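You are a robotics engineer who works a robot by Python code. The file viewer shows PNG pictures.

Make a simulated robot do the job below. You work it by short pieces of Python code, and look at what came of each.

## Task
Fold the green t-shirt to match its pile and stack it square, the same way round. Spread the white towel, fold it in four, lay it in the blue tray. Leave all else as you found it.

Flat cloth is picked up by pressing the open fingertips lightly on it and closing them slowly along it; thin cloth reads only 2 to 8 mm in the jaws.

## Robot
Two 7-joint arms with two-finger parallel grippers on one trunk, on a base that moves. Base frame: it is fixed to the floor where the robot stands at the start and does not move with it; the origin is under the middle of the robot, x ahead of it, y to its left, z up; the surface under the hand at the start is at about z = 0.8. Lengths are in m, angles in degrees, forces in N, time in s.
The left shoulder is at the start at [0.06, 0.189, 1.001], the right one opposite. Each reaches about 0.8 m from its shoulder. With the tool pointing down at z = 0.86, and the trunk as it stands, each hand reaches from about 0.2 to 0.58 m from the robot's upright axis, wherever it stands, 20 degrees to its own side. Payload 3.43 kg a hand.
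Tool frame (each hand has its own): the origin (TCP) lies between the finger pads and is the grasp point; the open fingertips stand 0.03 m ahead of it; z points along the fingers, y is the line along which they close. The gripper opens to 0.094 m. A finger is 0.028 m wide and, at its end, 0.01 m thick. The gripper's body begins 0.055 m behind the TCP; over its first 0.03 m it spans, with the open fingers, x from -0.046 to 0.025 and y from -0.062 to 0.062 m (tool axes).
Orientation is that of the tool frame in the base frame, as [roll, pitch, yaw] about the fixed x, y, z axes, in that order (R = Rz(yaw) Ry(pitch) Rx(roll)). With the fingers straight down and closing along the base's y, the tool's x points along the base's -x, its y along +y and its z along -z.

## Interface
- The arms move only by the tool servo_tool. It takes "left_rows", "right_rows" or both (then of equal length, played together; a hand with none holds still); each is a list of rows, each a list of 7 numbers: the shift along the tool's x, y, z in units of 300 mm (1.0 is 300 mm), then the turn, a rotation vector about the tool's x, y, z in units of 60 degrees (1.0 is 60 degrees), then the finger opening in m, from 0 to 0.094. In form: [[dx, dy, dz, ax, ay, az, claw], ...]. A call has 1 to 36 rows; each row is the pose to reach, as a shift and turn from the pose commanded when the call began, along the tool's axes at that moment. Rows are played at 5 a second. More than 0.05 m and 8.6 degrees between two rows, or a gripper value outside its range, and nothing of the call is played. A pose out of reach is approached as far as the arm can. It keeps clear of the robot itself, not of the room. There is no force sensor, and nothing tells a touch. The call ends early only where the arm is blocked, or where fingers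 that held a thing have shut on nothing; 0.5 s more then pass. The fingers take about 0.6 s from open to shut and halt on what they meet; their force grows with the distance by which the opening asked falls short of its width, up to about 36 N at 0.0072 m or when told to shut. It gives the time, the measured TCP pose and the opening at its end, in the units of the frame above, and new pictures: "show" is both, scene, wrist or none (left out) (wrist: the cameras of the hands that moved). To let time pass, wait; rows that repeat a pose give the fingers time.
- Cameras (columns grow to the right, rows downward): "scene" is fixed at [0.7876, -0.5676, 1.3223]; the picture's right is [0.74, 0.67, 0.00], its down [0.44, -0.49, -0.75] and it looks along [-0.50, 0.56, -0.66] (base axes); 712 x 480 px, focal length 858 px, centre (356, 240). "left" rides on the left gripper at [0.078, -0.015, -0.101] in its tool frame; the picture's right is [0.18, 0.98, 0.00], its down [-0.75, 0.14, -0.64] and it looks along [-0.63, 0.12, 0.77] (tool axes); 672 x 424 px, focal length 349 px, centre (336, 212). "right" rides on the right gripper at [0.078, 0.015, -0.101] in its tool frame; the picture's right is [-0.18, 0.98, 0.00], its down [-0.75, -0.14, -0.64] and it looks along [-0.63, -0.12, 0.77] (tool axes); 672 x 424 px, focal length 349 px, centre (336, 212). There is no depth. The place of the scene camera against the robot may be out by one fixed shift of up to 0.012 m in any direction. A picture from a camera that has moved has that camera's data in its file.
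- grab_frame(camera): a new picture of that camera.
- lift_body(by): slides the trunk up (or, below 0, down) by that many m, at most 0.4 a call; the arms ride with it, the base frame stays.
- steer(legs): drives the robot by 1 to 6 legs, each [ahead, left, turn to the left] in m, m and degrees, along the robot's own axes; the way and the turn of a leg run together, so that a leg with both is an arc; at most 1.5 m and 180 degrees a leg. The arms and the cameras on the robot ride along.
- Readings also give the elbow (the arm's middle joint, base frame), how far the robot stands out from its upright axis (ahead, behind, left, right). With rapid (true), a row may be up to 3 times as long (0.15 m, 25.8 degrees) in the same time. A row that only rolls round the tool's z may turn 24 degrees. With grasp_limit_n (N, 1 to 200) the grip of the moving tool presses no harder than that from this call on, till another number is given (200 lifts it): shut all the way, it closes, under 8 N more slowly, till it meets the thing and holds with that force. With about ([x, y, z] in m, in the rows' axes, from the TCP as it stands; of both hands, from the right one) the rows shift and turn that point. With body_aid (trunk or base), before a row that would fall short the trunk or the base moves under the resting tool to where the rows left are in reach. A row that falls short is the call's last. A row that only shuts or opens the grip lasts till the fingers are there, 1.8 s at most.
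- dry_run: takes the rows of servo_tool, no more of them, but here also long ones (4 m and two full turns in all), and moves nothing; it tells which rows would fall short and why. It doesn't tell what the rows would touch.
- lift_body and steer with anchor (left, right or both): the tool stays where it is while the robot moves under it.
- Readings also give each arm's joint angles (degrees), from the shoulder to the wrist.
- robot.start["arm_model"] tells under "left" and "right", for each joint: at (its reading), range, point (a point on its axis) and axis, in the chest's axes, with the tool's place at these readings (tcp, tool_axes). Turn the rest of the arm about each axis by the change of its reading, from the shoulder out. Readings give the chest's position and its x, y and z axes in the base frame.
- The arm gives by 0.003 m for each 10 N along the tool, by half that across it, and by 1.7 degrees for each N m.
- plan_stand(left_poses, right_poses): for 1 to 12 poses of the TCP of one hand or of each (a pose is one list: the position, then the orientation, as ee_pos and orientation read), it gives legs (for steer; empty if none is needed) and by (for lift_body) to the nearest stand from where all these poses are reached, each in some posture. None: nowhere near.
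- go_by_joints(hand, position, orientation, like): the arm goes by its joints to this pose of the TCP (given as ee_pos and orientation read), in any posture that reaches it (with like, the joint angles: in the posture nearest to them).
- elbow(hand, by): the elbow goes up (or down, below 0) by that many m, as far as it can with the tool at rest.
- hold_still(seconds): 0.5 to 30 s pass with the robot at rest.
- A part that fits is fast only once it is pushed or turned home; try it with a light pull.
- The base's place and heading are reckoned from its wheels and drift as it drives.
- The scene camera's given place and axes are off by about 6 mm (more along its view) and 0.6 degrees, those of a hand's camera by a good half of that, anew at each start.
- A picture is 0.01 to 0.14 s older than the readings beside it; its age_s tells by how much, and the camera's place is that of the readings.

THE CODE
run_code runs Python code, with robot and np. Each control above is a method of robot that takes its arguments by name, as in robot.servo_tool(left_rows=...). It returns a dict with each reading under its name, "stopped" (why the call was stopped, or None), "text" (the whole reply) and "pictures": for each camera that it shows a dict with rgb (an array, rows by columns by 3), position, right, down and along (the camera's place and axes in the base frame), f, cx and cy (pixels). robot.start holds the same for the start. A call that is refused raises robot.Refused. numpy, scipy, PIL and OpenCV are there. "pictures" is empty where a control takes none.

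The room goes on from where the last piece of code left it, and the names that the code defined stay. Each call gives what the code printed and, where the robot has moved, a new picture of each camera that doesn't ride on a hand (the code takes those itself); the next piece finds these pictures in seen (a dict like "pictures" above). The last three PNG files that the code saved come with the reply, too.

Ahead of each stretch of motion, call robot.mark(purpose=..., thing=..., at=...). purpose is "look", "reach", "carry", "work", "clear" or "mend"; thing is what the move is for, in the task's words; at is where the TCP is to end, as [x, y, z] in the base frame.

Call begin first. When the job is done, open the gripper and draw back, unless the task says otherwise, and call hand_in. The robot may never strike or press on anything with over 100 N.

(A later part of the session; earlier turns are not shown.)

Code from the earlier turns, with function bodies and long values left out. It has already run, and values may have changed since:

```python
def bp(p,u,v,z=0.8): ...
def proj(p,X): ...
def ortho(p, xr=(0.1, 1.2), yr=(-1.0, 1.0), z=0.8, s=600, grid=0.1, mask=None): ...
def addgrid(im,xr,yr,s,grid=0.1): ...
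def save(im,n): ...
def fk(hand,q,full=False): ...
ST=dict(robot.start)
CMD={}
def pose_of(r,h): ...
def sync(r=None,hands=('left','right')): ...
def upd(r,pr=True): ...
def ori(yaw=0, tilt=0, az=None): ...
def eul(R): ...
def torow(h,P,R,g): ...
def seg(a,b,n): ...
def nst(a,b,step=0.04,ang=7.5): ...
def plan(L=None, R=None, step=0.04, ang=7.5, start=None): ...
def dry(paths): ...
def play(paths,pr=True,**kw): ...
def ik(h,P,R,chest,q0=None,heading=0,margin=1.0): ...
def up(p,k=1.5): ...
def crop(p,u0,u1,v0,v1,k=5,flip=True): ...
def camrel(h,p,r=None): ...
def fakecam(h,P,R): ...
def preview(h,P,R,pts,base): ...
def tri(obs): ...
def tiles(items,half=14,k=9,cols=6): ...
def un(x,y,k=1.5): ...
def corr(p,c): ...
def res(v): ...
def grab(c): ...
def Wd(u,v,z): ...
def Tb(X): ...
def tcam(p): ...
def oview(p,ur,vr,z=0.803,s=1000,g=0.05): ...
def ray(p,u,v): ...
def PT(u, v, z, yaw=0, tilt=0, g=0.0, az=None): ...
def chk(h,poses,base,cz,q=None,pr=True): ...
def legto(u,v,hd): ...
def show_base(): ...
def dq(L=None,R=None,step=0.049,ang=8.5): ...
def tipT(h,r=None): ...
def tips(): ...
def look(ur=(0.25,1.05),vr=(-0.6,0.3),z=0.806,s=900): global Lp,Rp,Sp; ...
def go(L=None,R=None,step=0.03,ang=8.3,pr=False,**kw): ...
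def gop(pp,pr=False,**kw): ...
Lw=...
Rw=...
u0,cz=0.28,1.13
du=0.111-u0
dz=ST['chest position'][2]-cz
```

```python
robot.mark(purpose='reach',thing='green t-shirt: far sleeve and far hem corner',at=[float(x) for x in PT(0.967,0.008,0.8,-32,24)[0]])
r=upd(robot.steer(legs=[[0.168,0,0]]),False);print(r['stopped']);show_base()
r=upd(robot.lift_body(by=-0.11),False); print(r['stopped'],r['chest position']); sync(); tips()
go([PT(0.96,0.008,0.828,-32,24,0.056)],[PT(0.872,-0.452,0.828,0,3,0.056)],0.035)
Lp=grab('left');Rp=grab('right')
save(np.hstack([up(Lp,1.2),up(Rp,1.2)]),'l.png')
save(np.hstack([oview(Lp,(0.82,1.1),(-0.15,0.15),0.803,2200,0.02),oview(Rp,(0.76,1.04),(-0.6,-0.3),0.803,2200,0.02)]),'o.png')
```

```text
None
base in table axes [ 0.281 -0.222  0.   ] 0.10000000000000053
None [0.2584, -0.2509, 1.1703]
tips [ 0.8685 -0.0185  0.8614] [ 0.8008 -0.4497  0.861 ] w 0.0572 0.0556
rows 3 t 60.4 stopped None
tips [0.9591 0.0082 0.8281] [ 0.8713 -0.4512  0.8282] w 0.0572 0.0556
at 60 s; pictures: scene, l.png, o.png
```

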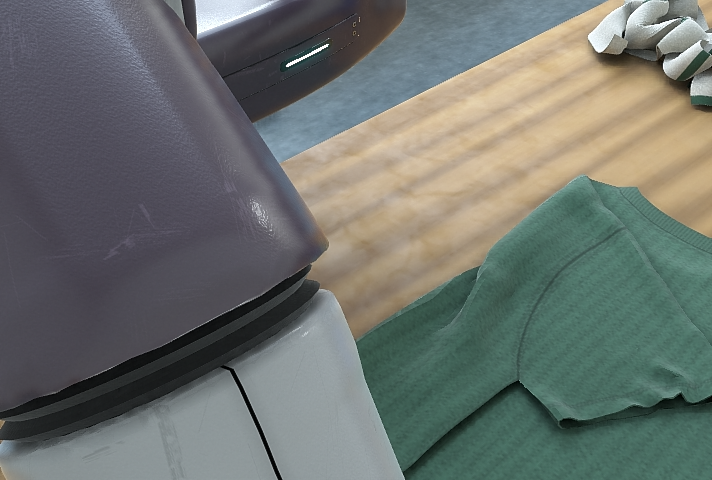

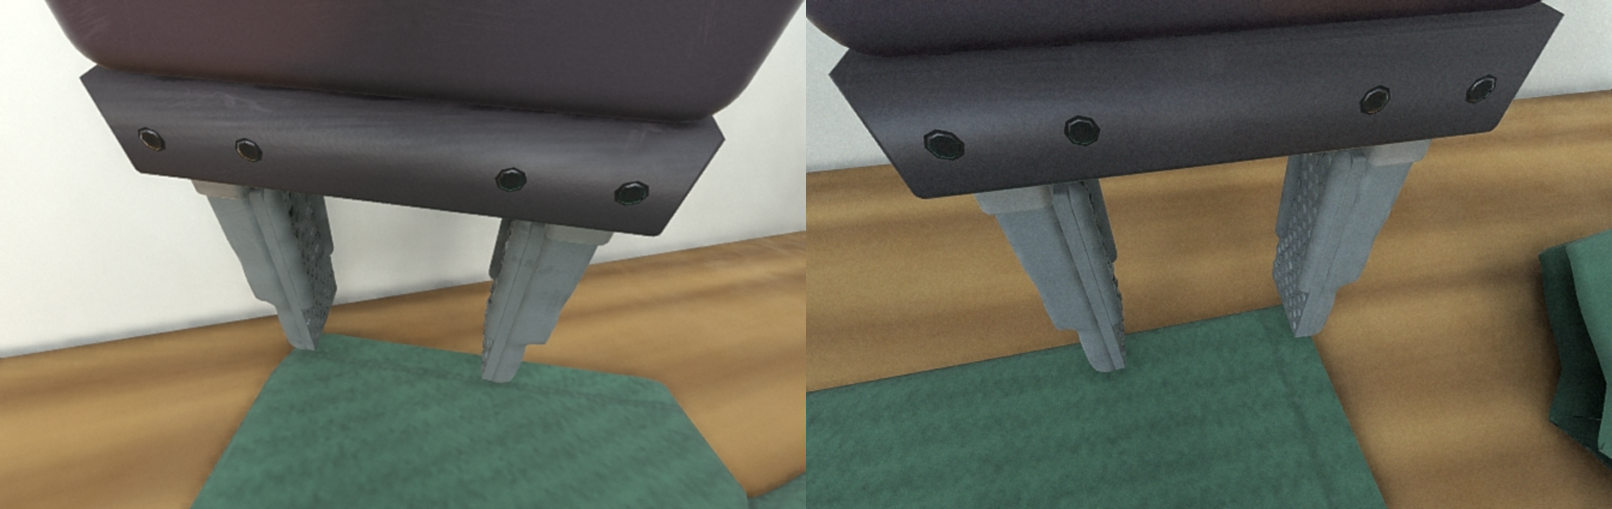

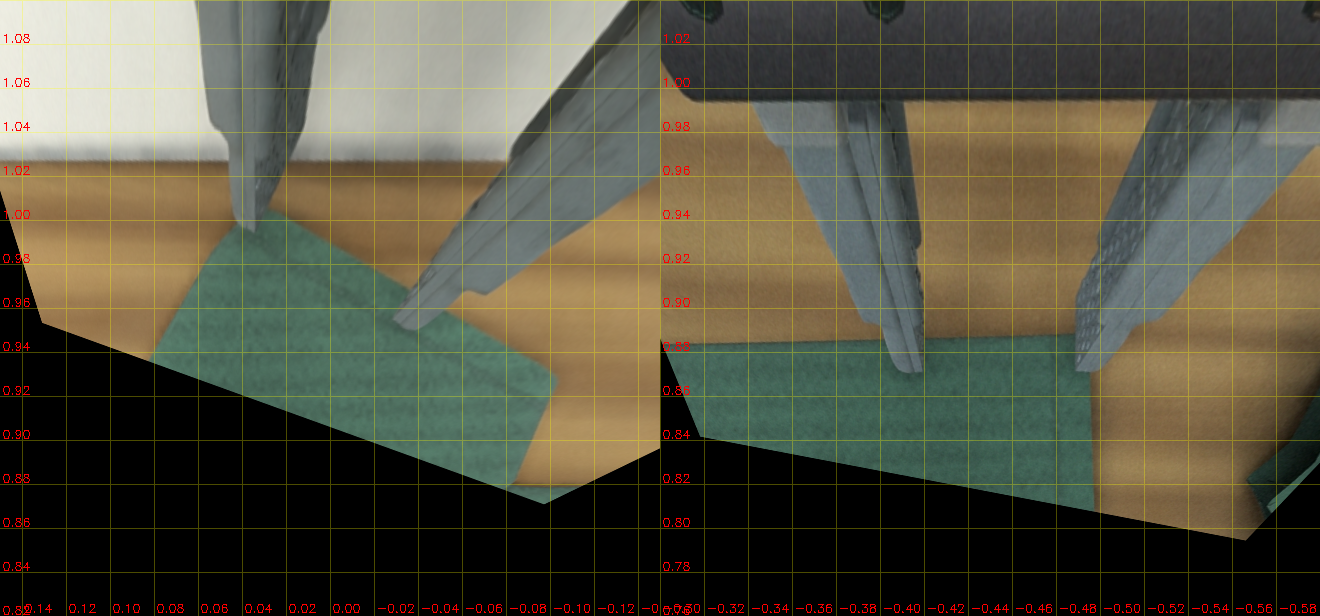

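```python
go([PT(0.967,0.010,0.807,-32,24,0.056),PT(0.967,0.010,0.7995,-32,24,0.056)],[PT(0.874,-0.456,0.807,0,3,0.056),PT(0.874,-0.456,0.8005,0,3,0.056)],[0.022,0.005])
dl=tipT('left')[2]-0.7995;dr=tipT('right')[2]-0.8005;print(dl,dr)
def close(L=None,R=None,n=8):
    a={h:seg(CMD[h],w,n) for h,w in(('left',L),('right',R)) if w is not None}
    for h in a: a[h].append(a[h][-1])
    play(a,False);tips()
if dl>0.0012 and dr>0.0012:
    robot.mark(purpose='work',thing='green t-shirt: fold the far side in',at=[float(x) for x in PT(0.66,0.01,0.85,-10,28)[0]])
    close(PT(0.967,0.010,0.7995,-32,24,0),PT(0.874,-0.432,0.801,0,3,0))
    go([PT(0.94,0.012,0.84,-28,24,0)],[PT(0.866,-0.433,0.822,0,7,0)],0.018)
Lp=grab('left');Rp=grab('right')
save(np.hstack([up(Lp,1.2),up(Rp,1.2)]),'l.png')
```

```text
rows 4 t 61.6 stopped None
tips [0.9676 0.0111 0.8032] [ 0.8747 -0.4553  0.8049] w 0.0552 0.0556
0.0037175471362399515 0.004374717305820064
tips [0.968  0.0109 0.8033] [ 0.8751 -0.4323  0.8048] w 0.0036 0.0074
rows 3 t 65.3 stopped None
tips [0.9398 0.0125 0.8396] [ 0.8662 -0.432   0.8218] w 0.0036 0.0036
at 66 s; pictures: scene, l.png
```

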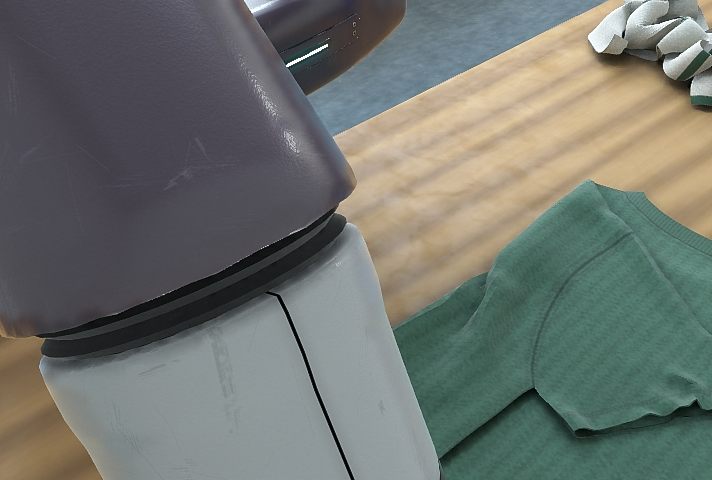

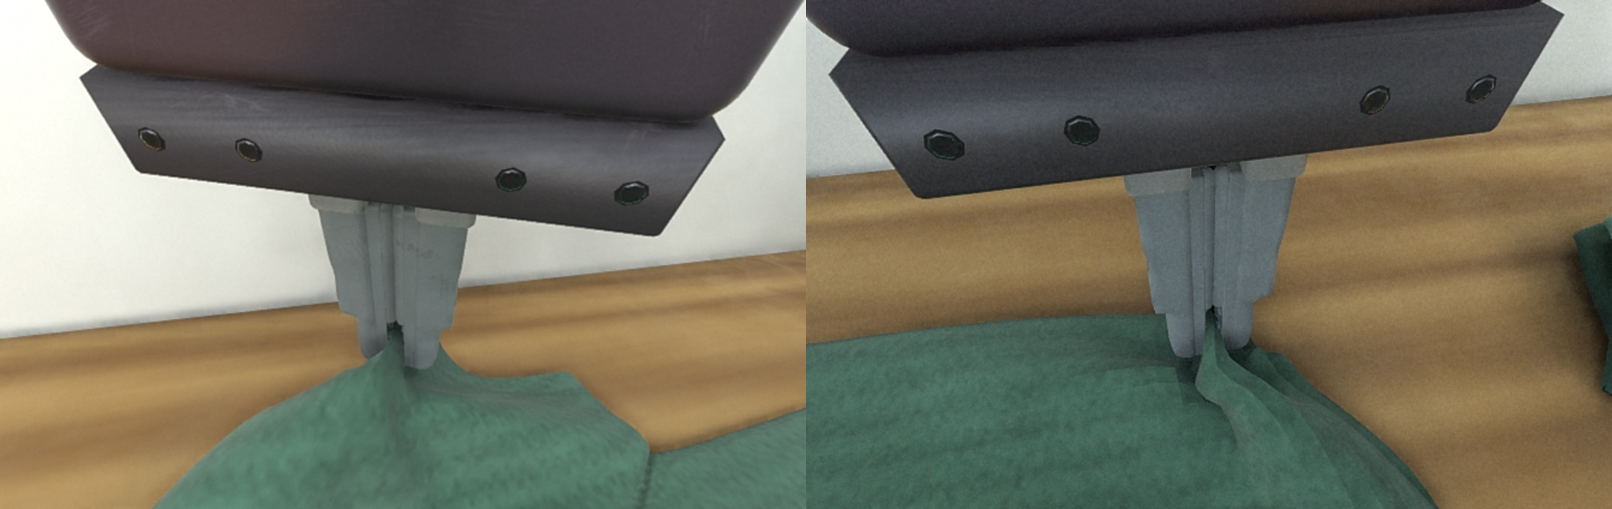

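```python
Lw=[PT(0.89,0.014,0.885,-26,24,0),PT(0.83,0.016,0.918,-24,25,0),PT(0.77,0.016,0.908,-22,27,0),PT(0.712,0.016,0.868,-20,28,0)]
Rw=[PT(0.853,-0.436,0.838,0,12,0),PT(0.838,-0.44,0.847,0,17,0),PT(0.822,-0.443,0.846,0,22,0),PT(0.806,-0.445,0.84,0,26,0)]
go(Lw,Rw,0.026)
def look2(ur=(0.5,1.05),vl=(-0.3,0.3),vr=(-0.75,-0.15),z=0.806,s=1300,su=(0.35,0.85),sv=(-0.55,0.3)):
    global Lp,Rp,Sp
    Lp=grab('left');Rp=grab('right');Sp=grab('scene')
    save(np.hstack([up(Lp,1.2),up(Rp,1.2)]),'l.png')
    save(np.hstack([oview(Lp,ur,vl,z,s),oview(Rp,ur,vr,z,s)]),'o.png')
    if su: save(oview(Sp,su,sv,z,s),'s.png')
look2()
```

```text
rows 12 t 71.1 stopped None
tips [0.7115 0.0162 0.8675] [ 0.8064 -0.4449  0.8395] w 0.0036 0.0036
at 72 s; pictures: scene, l.png, o.png, s.png
```

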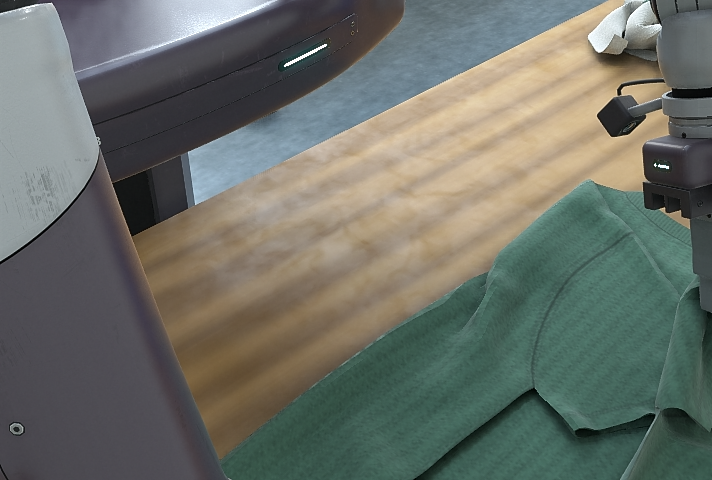

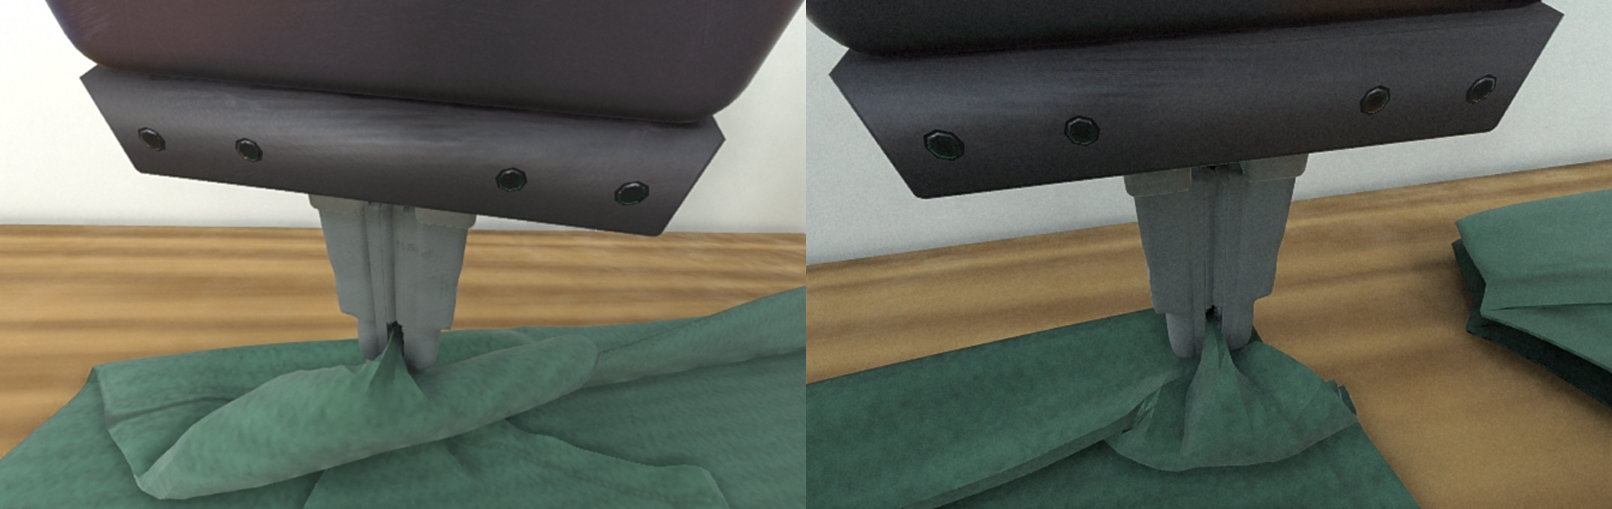

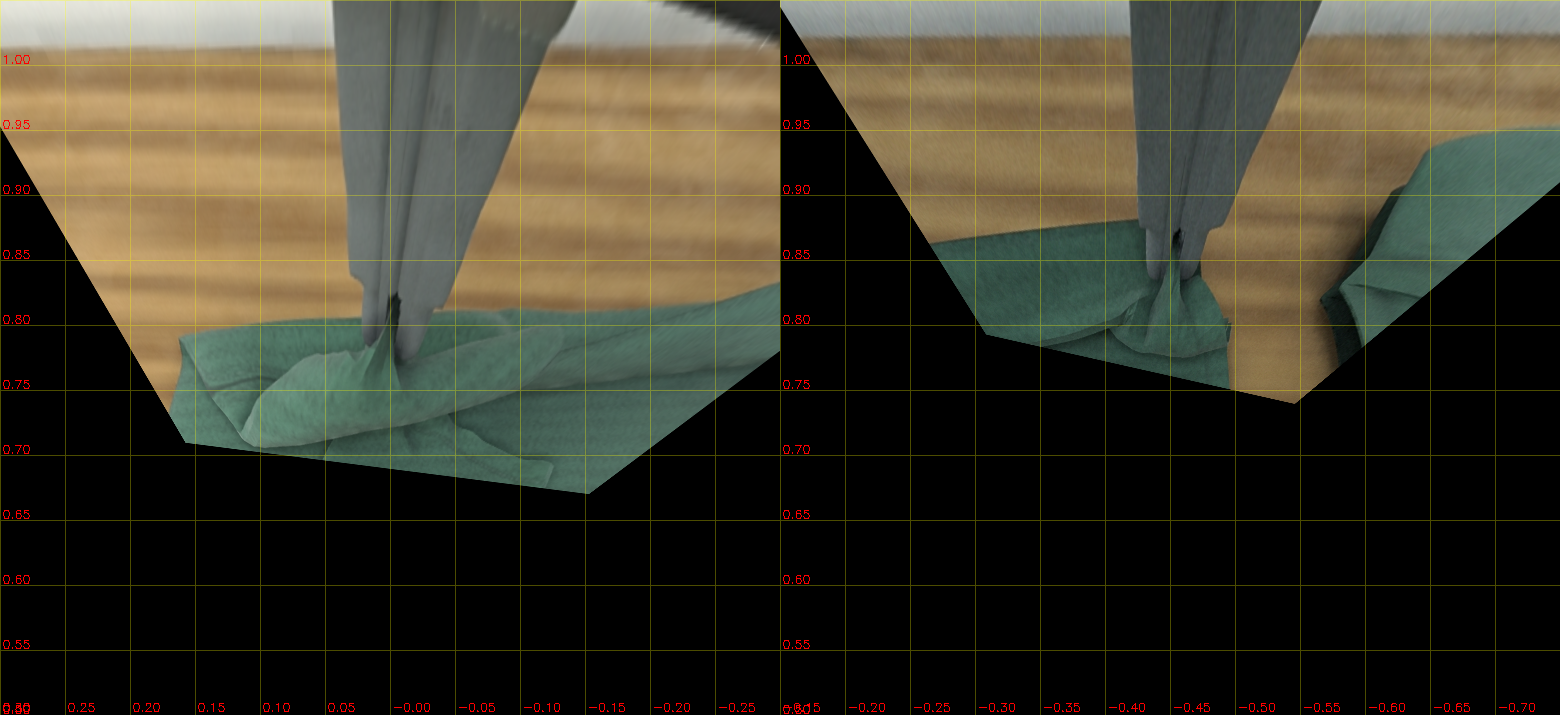

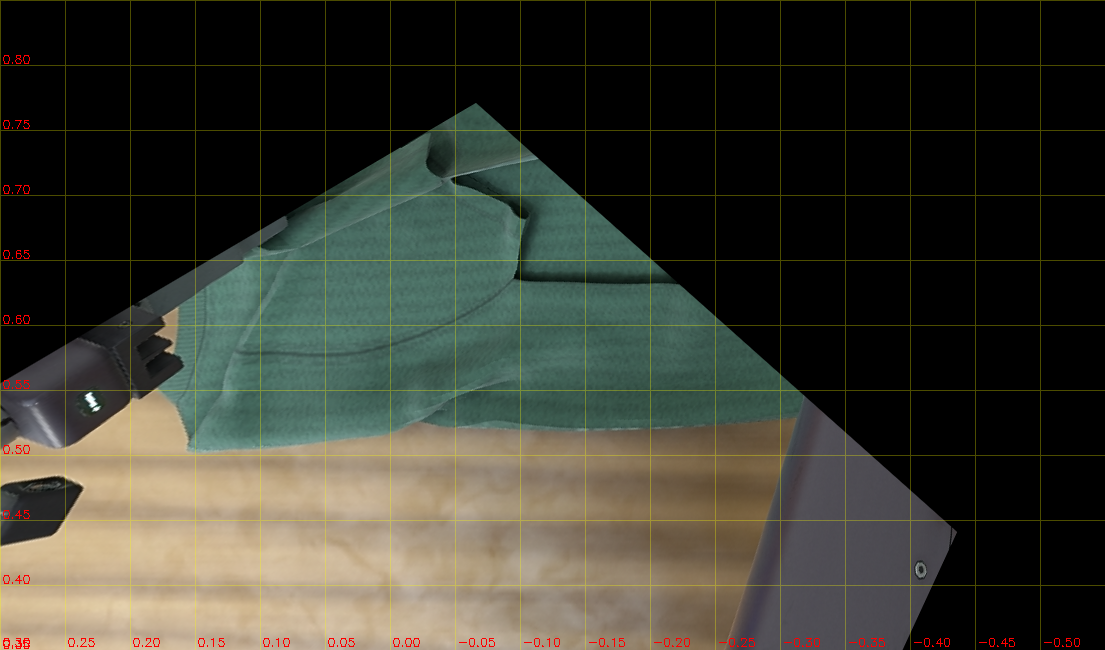

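```python
go([PT(0.702,0.016,0.858,-20,28,0),PT(0.698,0.016,0.858,-20,28,0.03),PT(0.694,0.016,0.862,-20,28,0.056),PT(0.72,0.016,0.90,-10,18,0.056),PT(0.75,0.016,0.905,5,5,0.056)],
   [PT(0.787,-0.449,0.835,0,29,0),PT(0.783,-0.451,0.835,0,29,0.03),PT(0.779,-0.453,0.839,0,29,0.056),PT(0.79,-0.45,0.88,0,18,0.056),PT(0.81,-0.445,0.89,0,5,0.056)],[0.01,0.03,0.03,0.03,0.03])
look2()
```

```text
NOT PLAYED: left hand would fall short: row 9 (row 9: the arm can't take that pose from this posture; short by 0.011 m and 6.0 degrees; another posture of the arm reaches the last pose; with body_aid the robot looks for a place from which the rows are in reach)
right hand would fall short: row 8 (row 8: the arm can't take that pose from this posture; short by 0.008 m and 4.0 degrees; another posture of the arm reaches the last pose; with body_aid the robot looks for a place from which the rows are in reach)
at 72 s; pictures: scene, l.png, o.png, s.png
```

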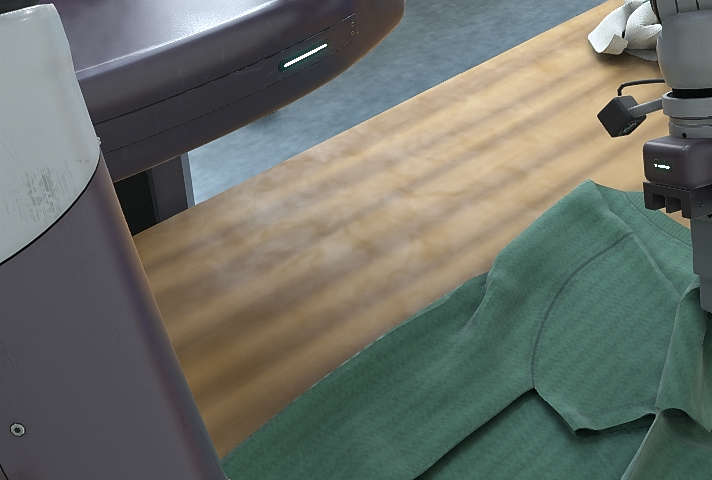

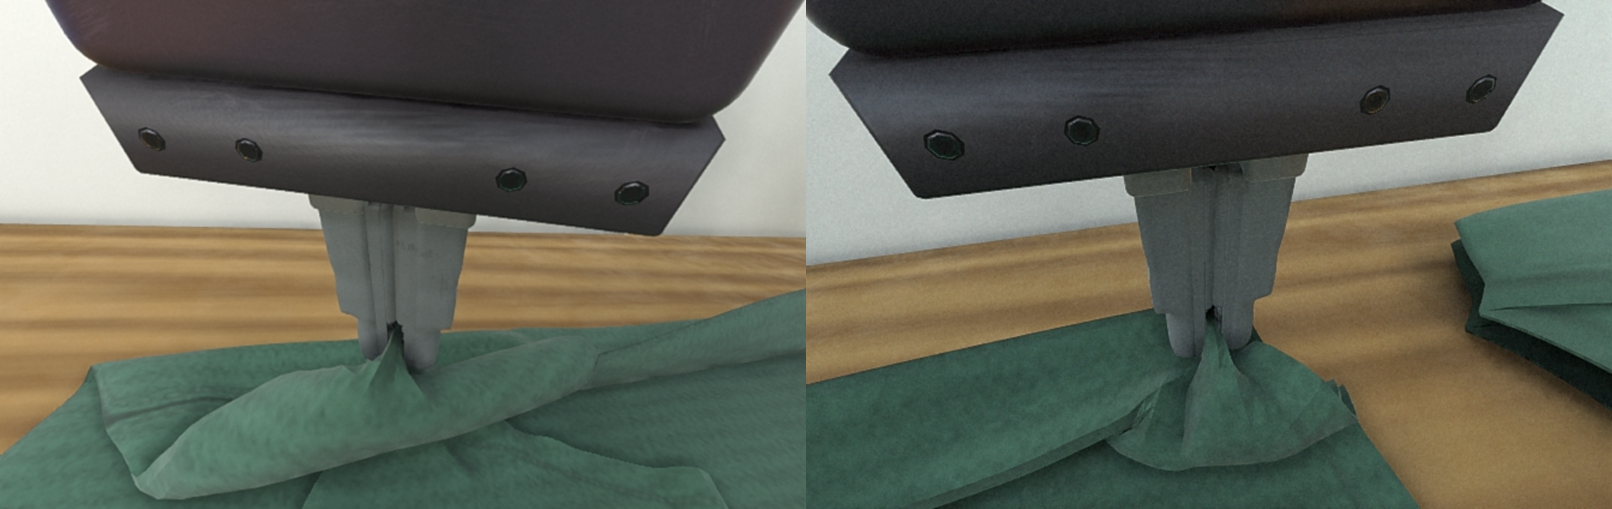

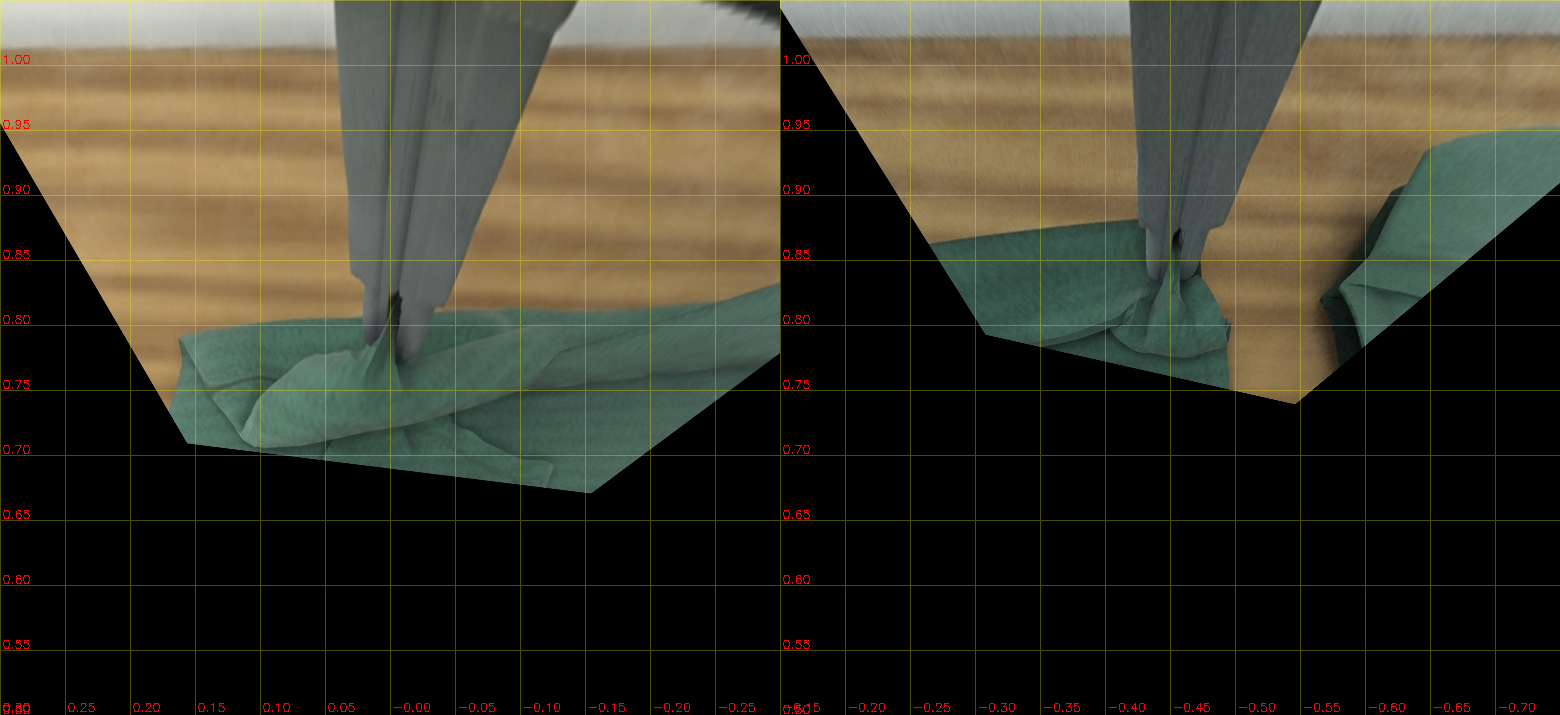

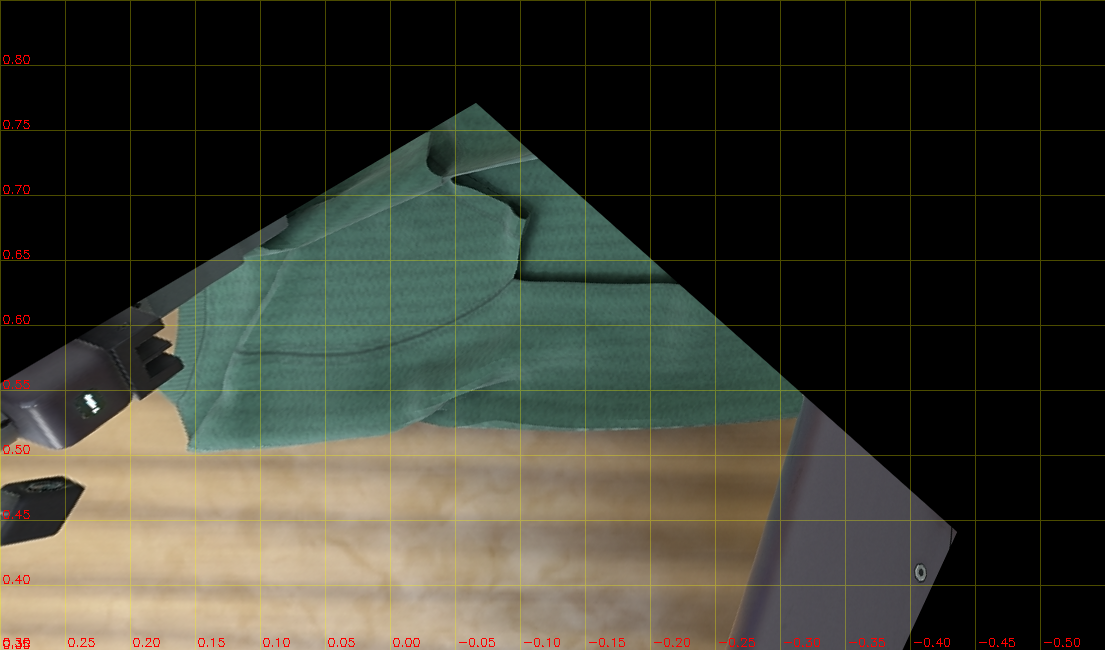

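```python
print(ST['left_joint angles'],ST['right_joint angles'],ST['chest position'])
L0_=[PT(0.702,0.016,0.858,-20,28,0),PT(0.698,0.016,0.858,-20,28,0.03),PT(0.694,0.016,0.862,-20,28,0.056)]
R0_=[PT(0.787,-0.449,0.835,0,29,0),PT(0.783,-0.451,0.835,0,29,0.03),PT(0.779,-0.453,0.839,0,29,0.056)]
for y,t in [(-10,20),(0,20),(5,15),(5,5),(-20,5),(10,10)]:
    print('L',y,t,dq(L=L0_+[PT(0.715,0.016,0.90,(y-20)/2,(t+28)/2,0.056),PT(0.75,0.016,0.905,y,t,0.056)],step=0.025,ang=5)[:110])
for y,t in [(0,25),(0,15),(0,5),(-8,15),(-8,5),(8,5)]:
    print('R',y,t,dq(R=R0_+[PT(0.79,-0.45,0.88,y/2,(t+29)/2,0.056),PT(0.81,-0.445,0.89,y,t,0.056)],step=0.025,ang=5)[:110])
```

```text
[17.9, -7.4, 88.9, 75.2, 88.2, 16.4, -122.7] [5.2, 19.3, 71.6, 61.9, 53.9, 2.7, -58.5] [0.2567, -0.2507, 1.1698]
L -10 20 every row is in reach
L 0 20 every row is in reach
L 5 15 left hand would fall short: row 9 (row 9: the arm can't take that pose from this posture; short by 0.004 m and
L 5 5 every row is in reach
L -20 5 every row is in reach
L 10 10 left hand would fall short: row 10 (row 10: the arm can't take that pose from this posture; short by 0.008 m a
R 0 25 every row is in reach
R 0 15 right hand would fall short: row 7 (row 7: the arm can't take that pose from this posture; short by 0.012 m an
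R 0 5 right hand would fall short: row 6 (row 6: the arm can't take that pose from this posture; short by 0.004 m an
R -8 15 right hand would fall short: row 6 (row 6: the arm can't take that pose from this posture; short by 0.003 m an
R -8 5 right hand would fall short: row 6 (row 6: the arm can't take that pose from this posture; short by 0.004 m an
R 8 5 every row is in reach
at 72 s; pictures: scene
```

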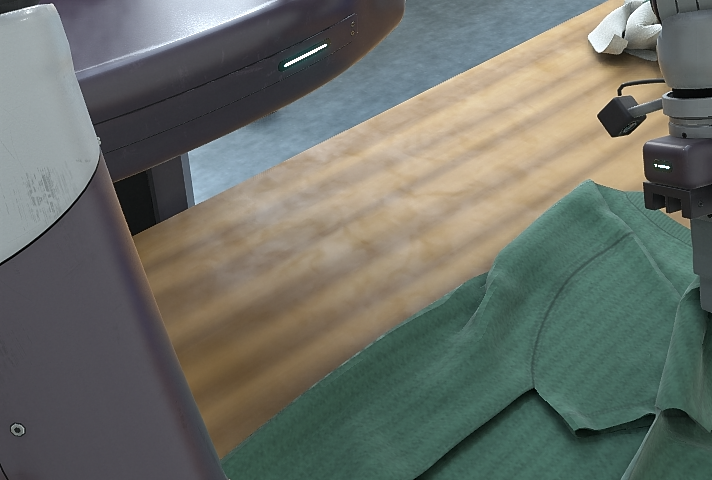

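```python
ok=go(L0_+[PT(0.715,0.016,0.90,-7.5,16.5,0.056),PT(0.75,0.016,0.905,5,5,0.056)],R0_+[PT(0.79,-0.45,0.88,4,17,0.056),PT(0.81,-0.445,0.89,8,5,0.056)],[0.01,0.025,0.025,0.025,0.025],ang=5)
print(ST['left_joint angles'],ST['right_joint angles'])
if ok: look2()
```

```text
NOT PLAYED: right hand would fall short: row 9 (row 9: the arm can't take that pose from this posture; short by 0.006 m and 2.0 degrees; another posture of the arm reaches the last pose; with body_aid the robot looks for a place from which the rows are in reach)
[17.9, -7.4, 88.9, 75.2, 88.2, 16.4, -122.7] [5.2, 19.3, 71.6, 61.9, 53.9, 2.7, -58.5]
at 72 s; pictures: scene
```

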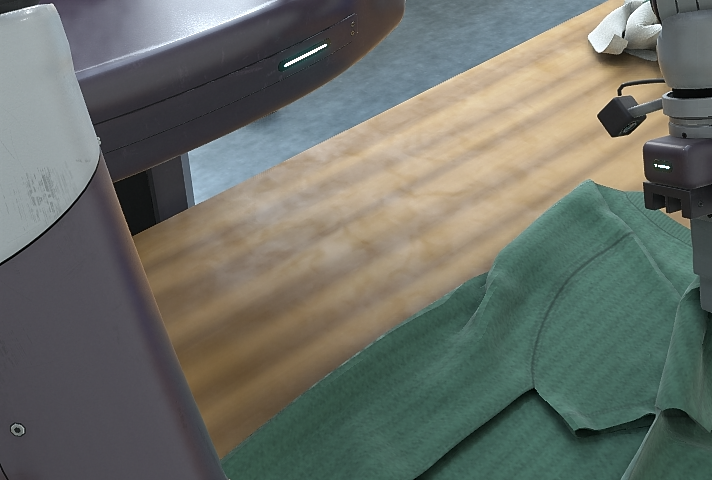

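```python
def dtxt(pp):
    n=len(next(iter(pp.values())))
    idx=list(range(n)) if n<=36 else sorted(set(np.linspace(0,n-1,36).round().astype(int)))
    return robot.dry_run(**{h+'_rows':[torow(h,*p[i]) for i in idx] for h,p in pp.items()})['text']
def go(L=None,R=None,step=0.03,ang=8.3,pr=False,**kw):
    first=None
    for k,a in [(1,1),(1,0.75),(0.85,0.6),(0.7,0.45),(0.7,0.3),(0.5,0.3)]:
        st=[x*k for x in step] if isinstance(step,(list,tuple)) else step*k
        pp=plan(L=L,R=R,step=st,ang=ang*a); t=dtxt(pp); first=first or t
        if 'every row' in t:
            r=play(pp,pr,**kw); print('rows',len(next(iter(pp.values()))),(k,a),'t',r['time'],'stopped',r['stopped']); tips(); print('q',ST['left_joint angles'],ST['right_joint angles']); return not r['stopped']
        if "can't take that pose" not in t and 'joint 3' not in t: break
    print('NOT PLAYED:',first); return False
ok=go(L0_+[PT(0.715,0.016,0.90,-7.5,16.5,0.056),PT(0.75,0.016,0.905,5,5,0.056)],R0_+[PT(0.79,-0.45,0.88,4,17,0.056),PT(0.81,-0.445,0.89,8,5,0.056)],[0.012,0.03,0.03,0.03,0.03],ang=7)
if ok: look2()
```

```text
rows 23 (0.7, 0.3) t 76.8 stopped None
tips [0.7499 0.0162 0.904 ] [ 0.8102 -0.4447  0.8888] w 0.0556 0.056
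q [7.0, 46.4, -3.6, 113.4, 0.1, 18.5, -1.9] [4.5, 53.7, -1.8, 96.0, 1.9, 26.8, -14.0]
at 77 s; pictures: scene, l.png, o.png, s.png
```

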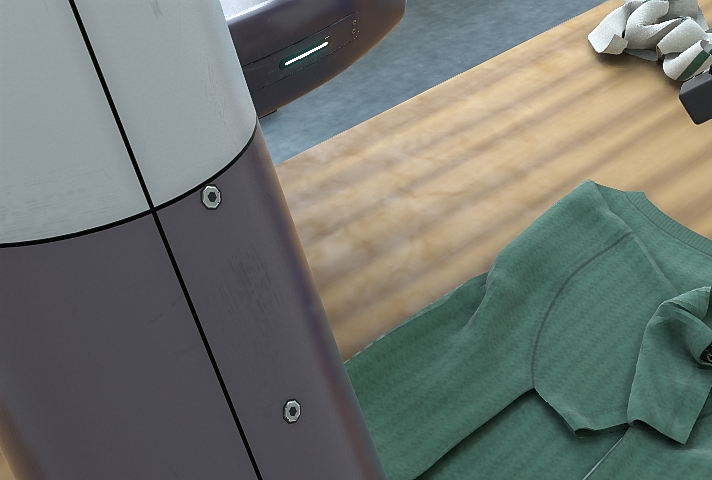

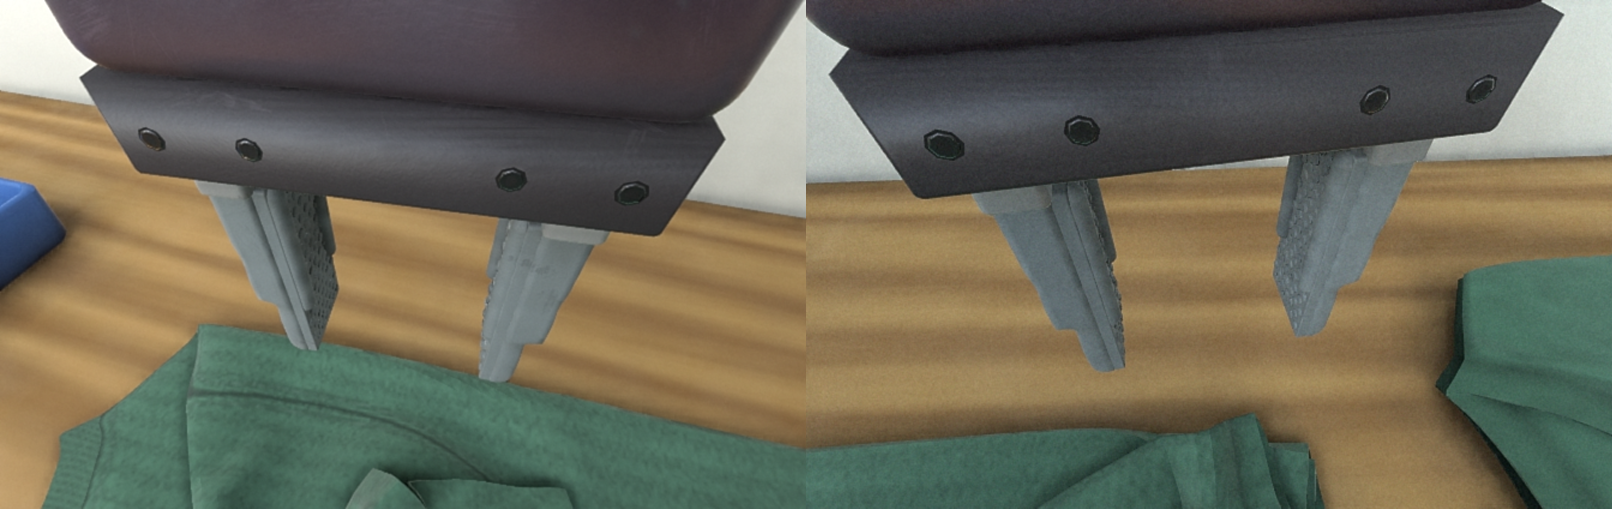

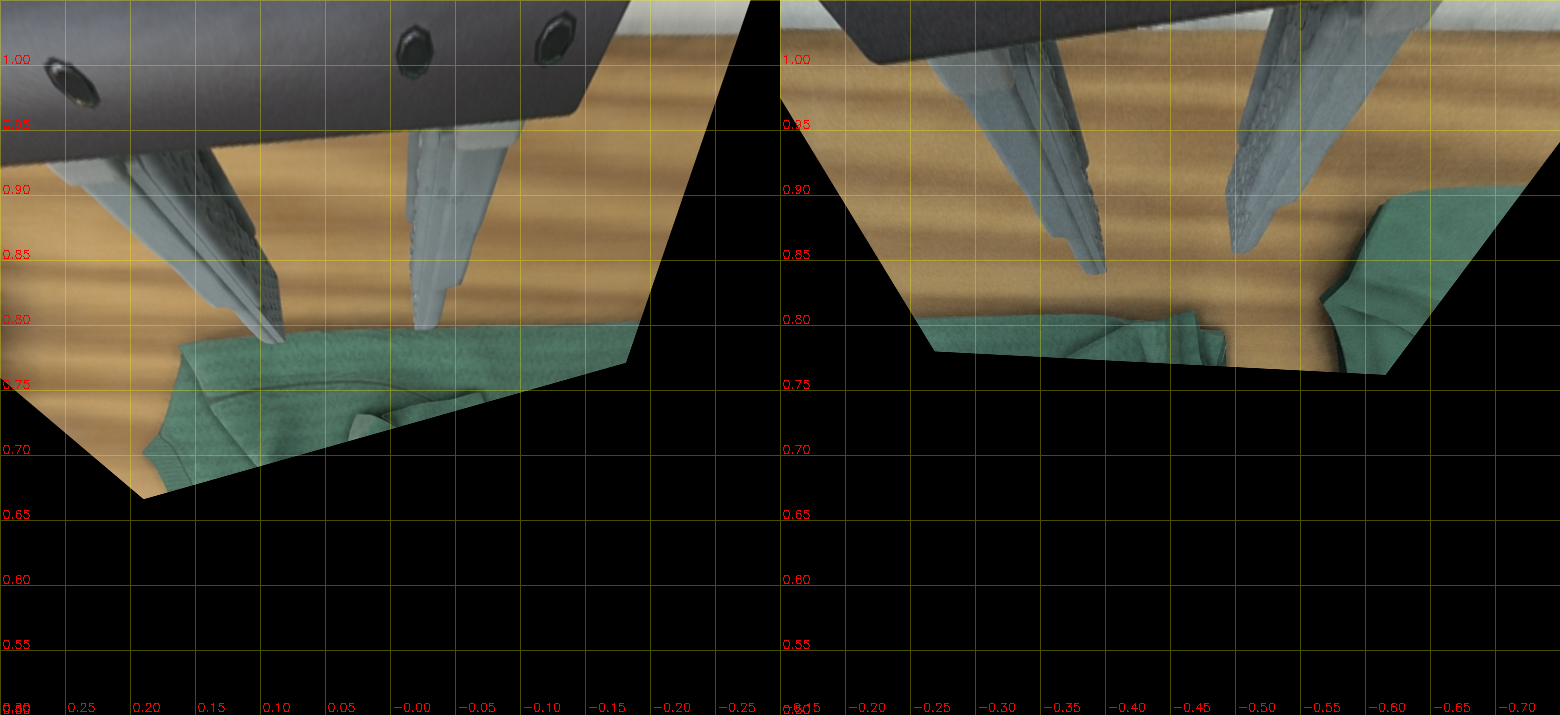

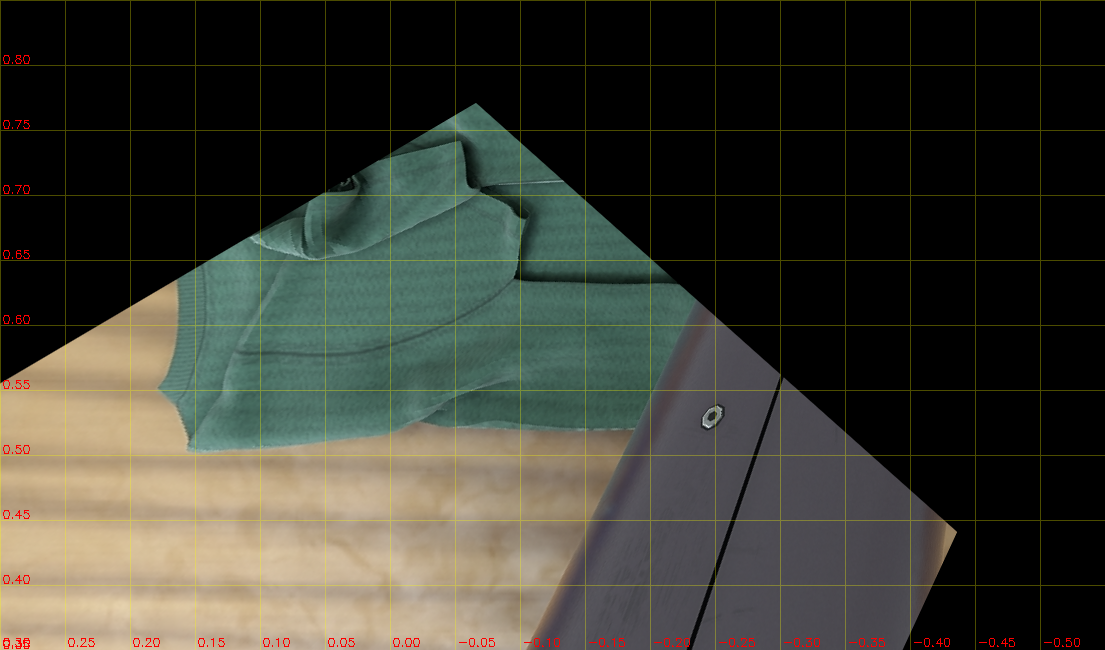

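```python
O=[('corner',(684,443),un(568,488,1.2))]
for n,a,b in O:
    X,e=tri([(Sp,*a),(Lp,*b)]);print(n,Tb(X),e)
save(crop(Sp,560,712,260,480,5,False),'c.png')
save(crop(Rp,150,480,320,424,4),'r.png')
```

```text
corner [ 0.7439 -0.0662  0.8208] [array([-1. , -0.2]), array([0.5, 1.4])]
at 77 s; pictures: c.png, r.png
```

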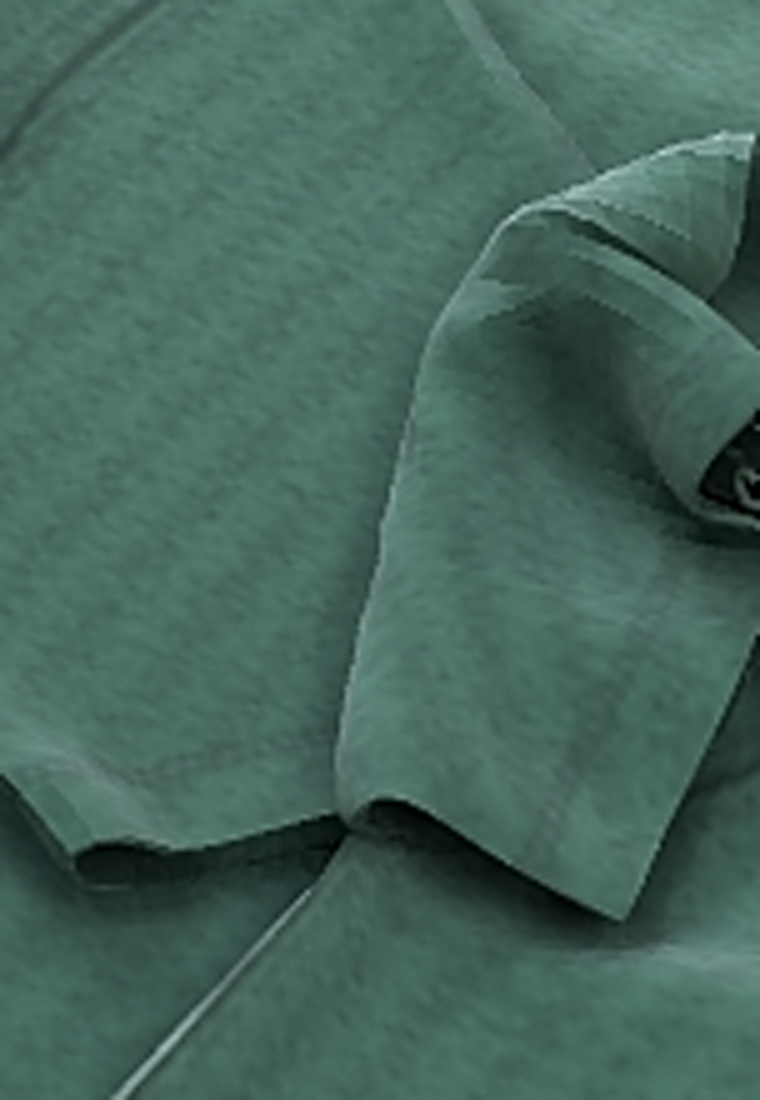

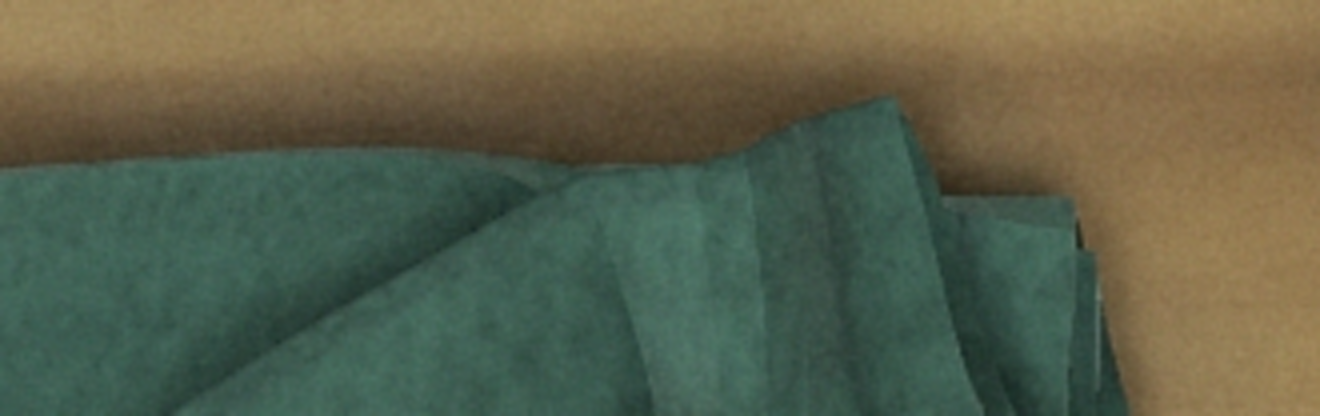

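```python
robot.mark(purpose='work',thing='green t-shirt: brush the far sleeve end and hem corner flat',at=[float(x) for x in PT(0.57,-0.035,0.82,15,0)[0]])
Lw=[PT(0.765,0.008,0.845,15,0,0.05),PT(0.755,0.005,0.818,15,0,0.05),PT(0.67,-0.015,0.818,15,0,0.05),PT(0.575,-0.035,0.817,15,0,0.05),PT(0.565,-0.04,0.86,12,0,0.056),PT(0.56,-0.10,0.97,-10,0,0.07)]
Rw=[PT(0.832,-0.44,0.845,8,0,0.05),PT(0.825,-0.44,0.822,8,0,0.05),PT(0.765,-0.446,0.817,8,0,0.05),PT(0.695,-0.453,0.816,8,0,0.05),PT(0.68,-0.453,0.86,8,0,0.056),PT(0.56,-0.45,0.97,0,0,0.07)]
ok=go(Lw,Rw,[0.04,0.025,0.025,0.025,0.04,0.045])
if ok: look2((0.48,0.95),(-0.45,0.25),(-0.75,-0.15),s=1200)
```

```text
rows 18 (1, 1) t 81.0 stopped None
tips [ 0.5597 -0.0997  0.9689] [ 0.5598 -0.449   0.9699] w 0.0704 0.07
q [-16.8, 6.1, 20.9, 136.9, -0.1, 16.0, 7.0] [9.7, 15.7, 3.9, 147.9, -0.2, 12.4, -9.6]
at 81 s; pictures: scene, l.png, o.png, s.png
```

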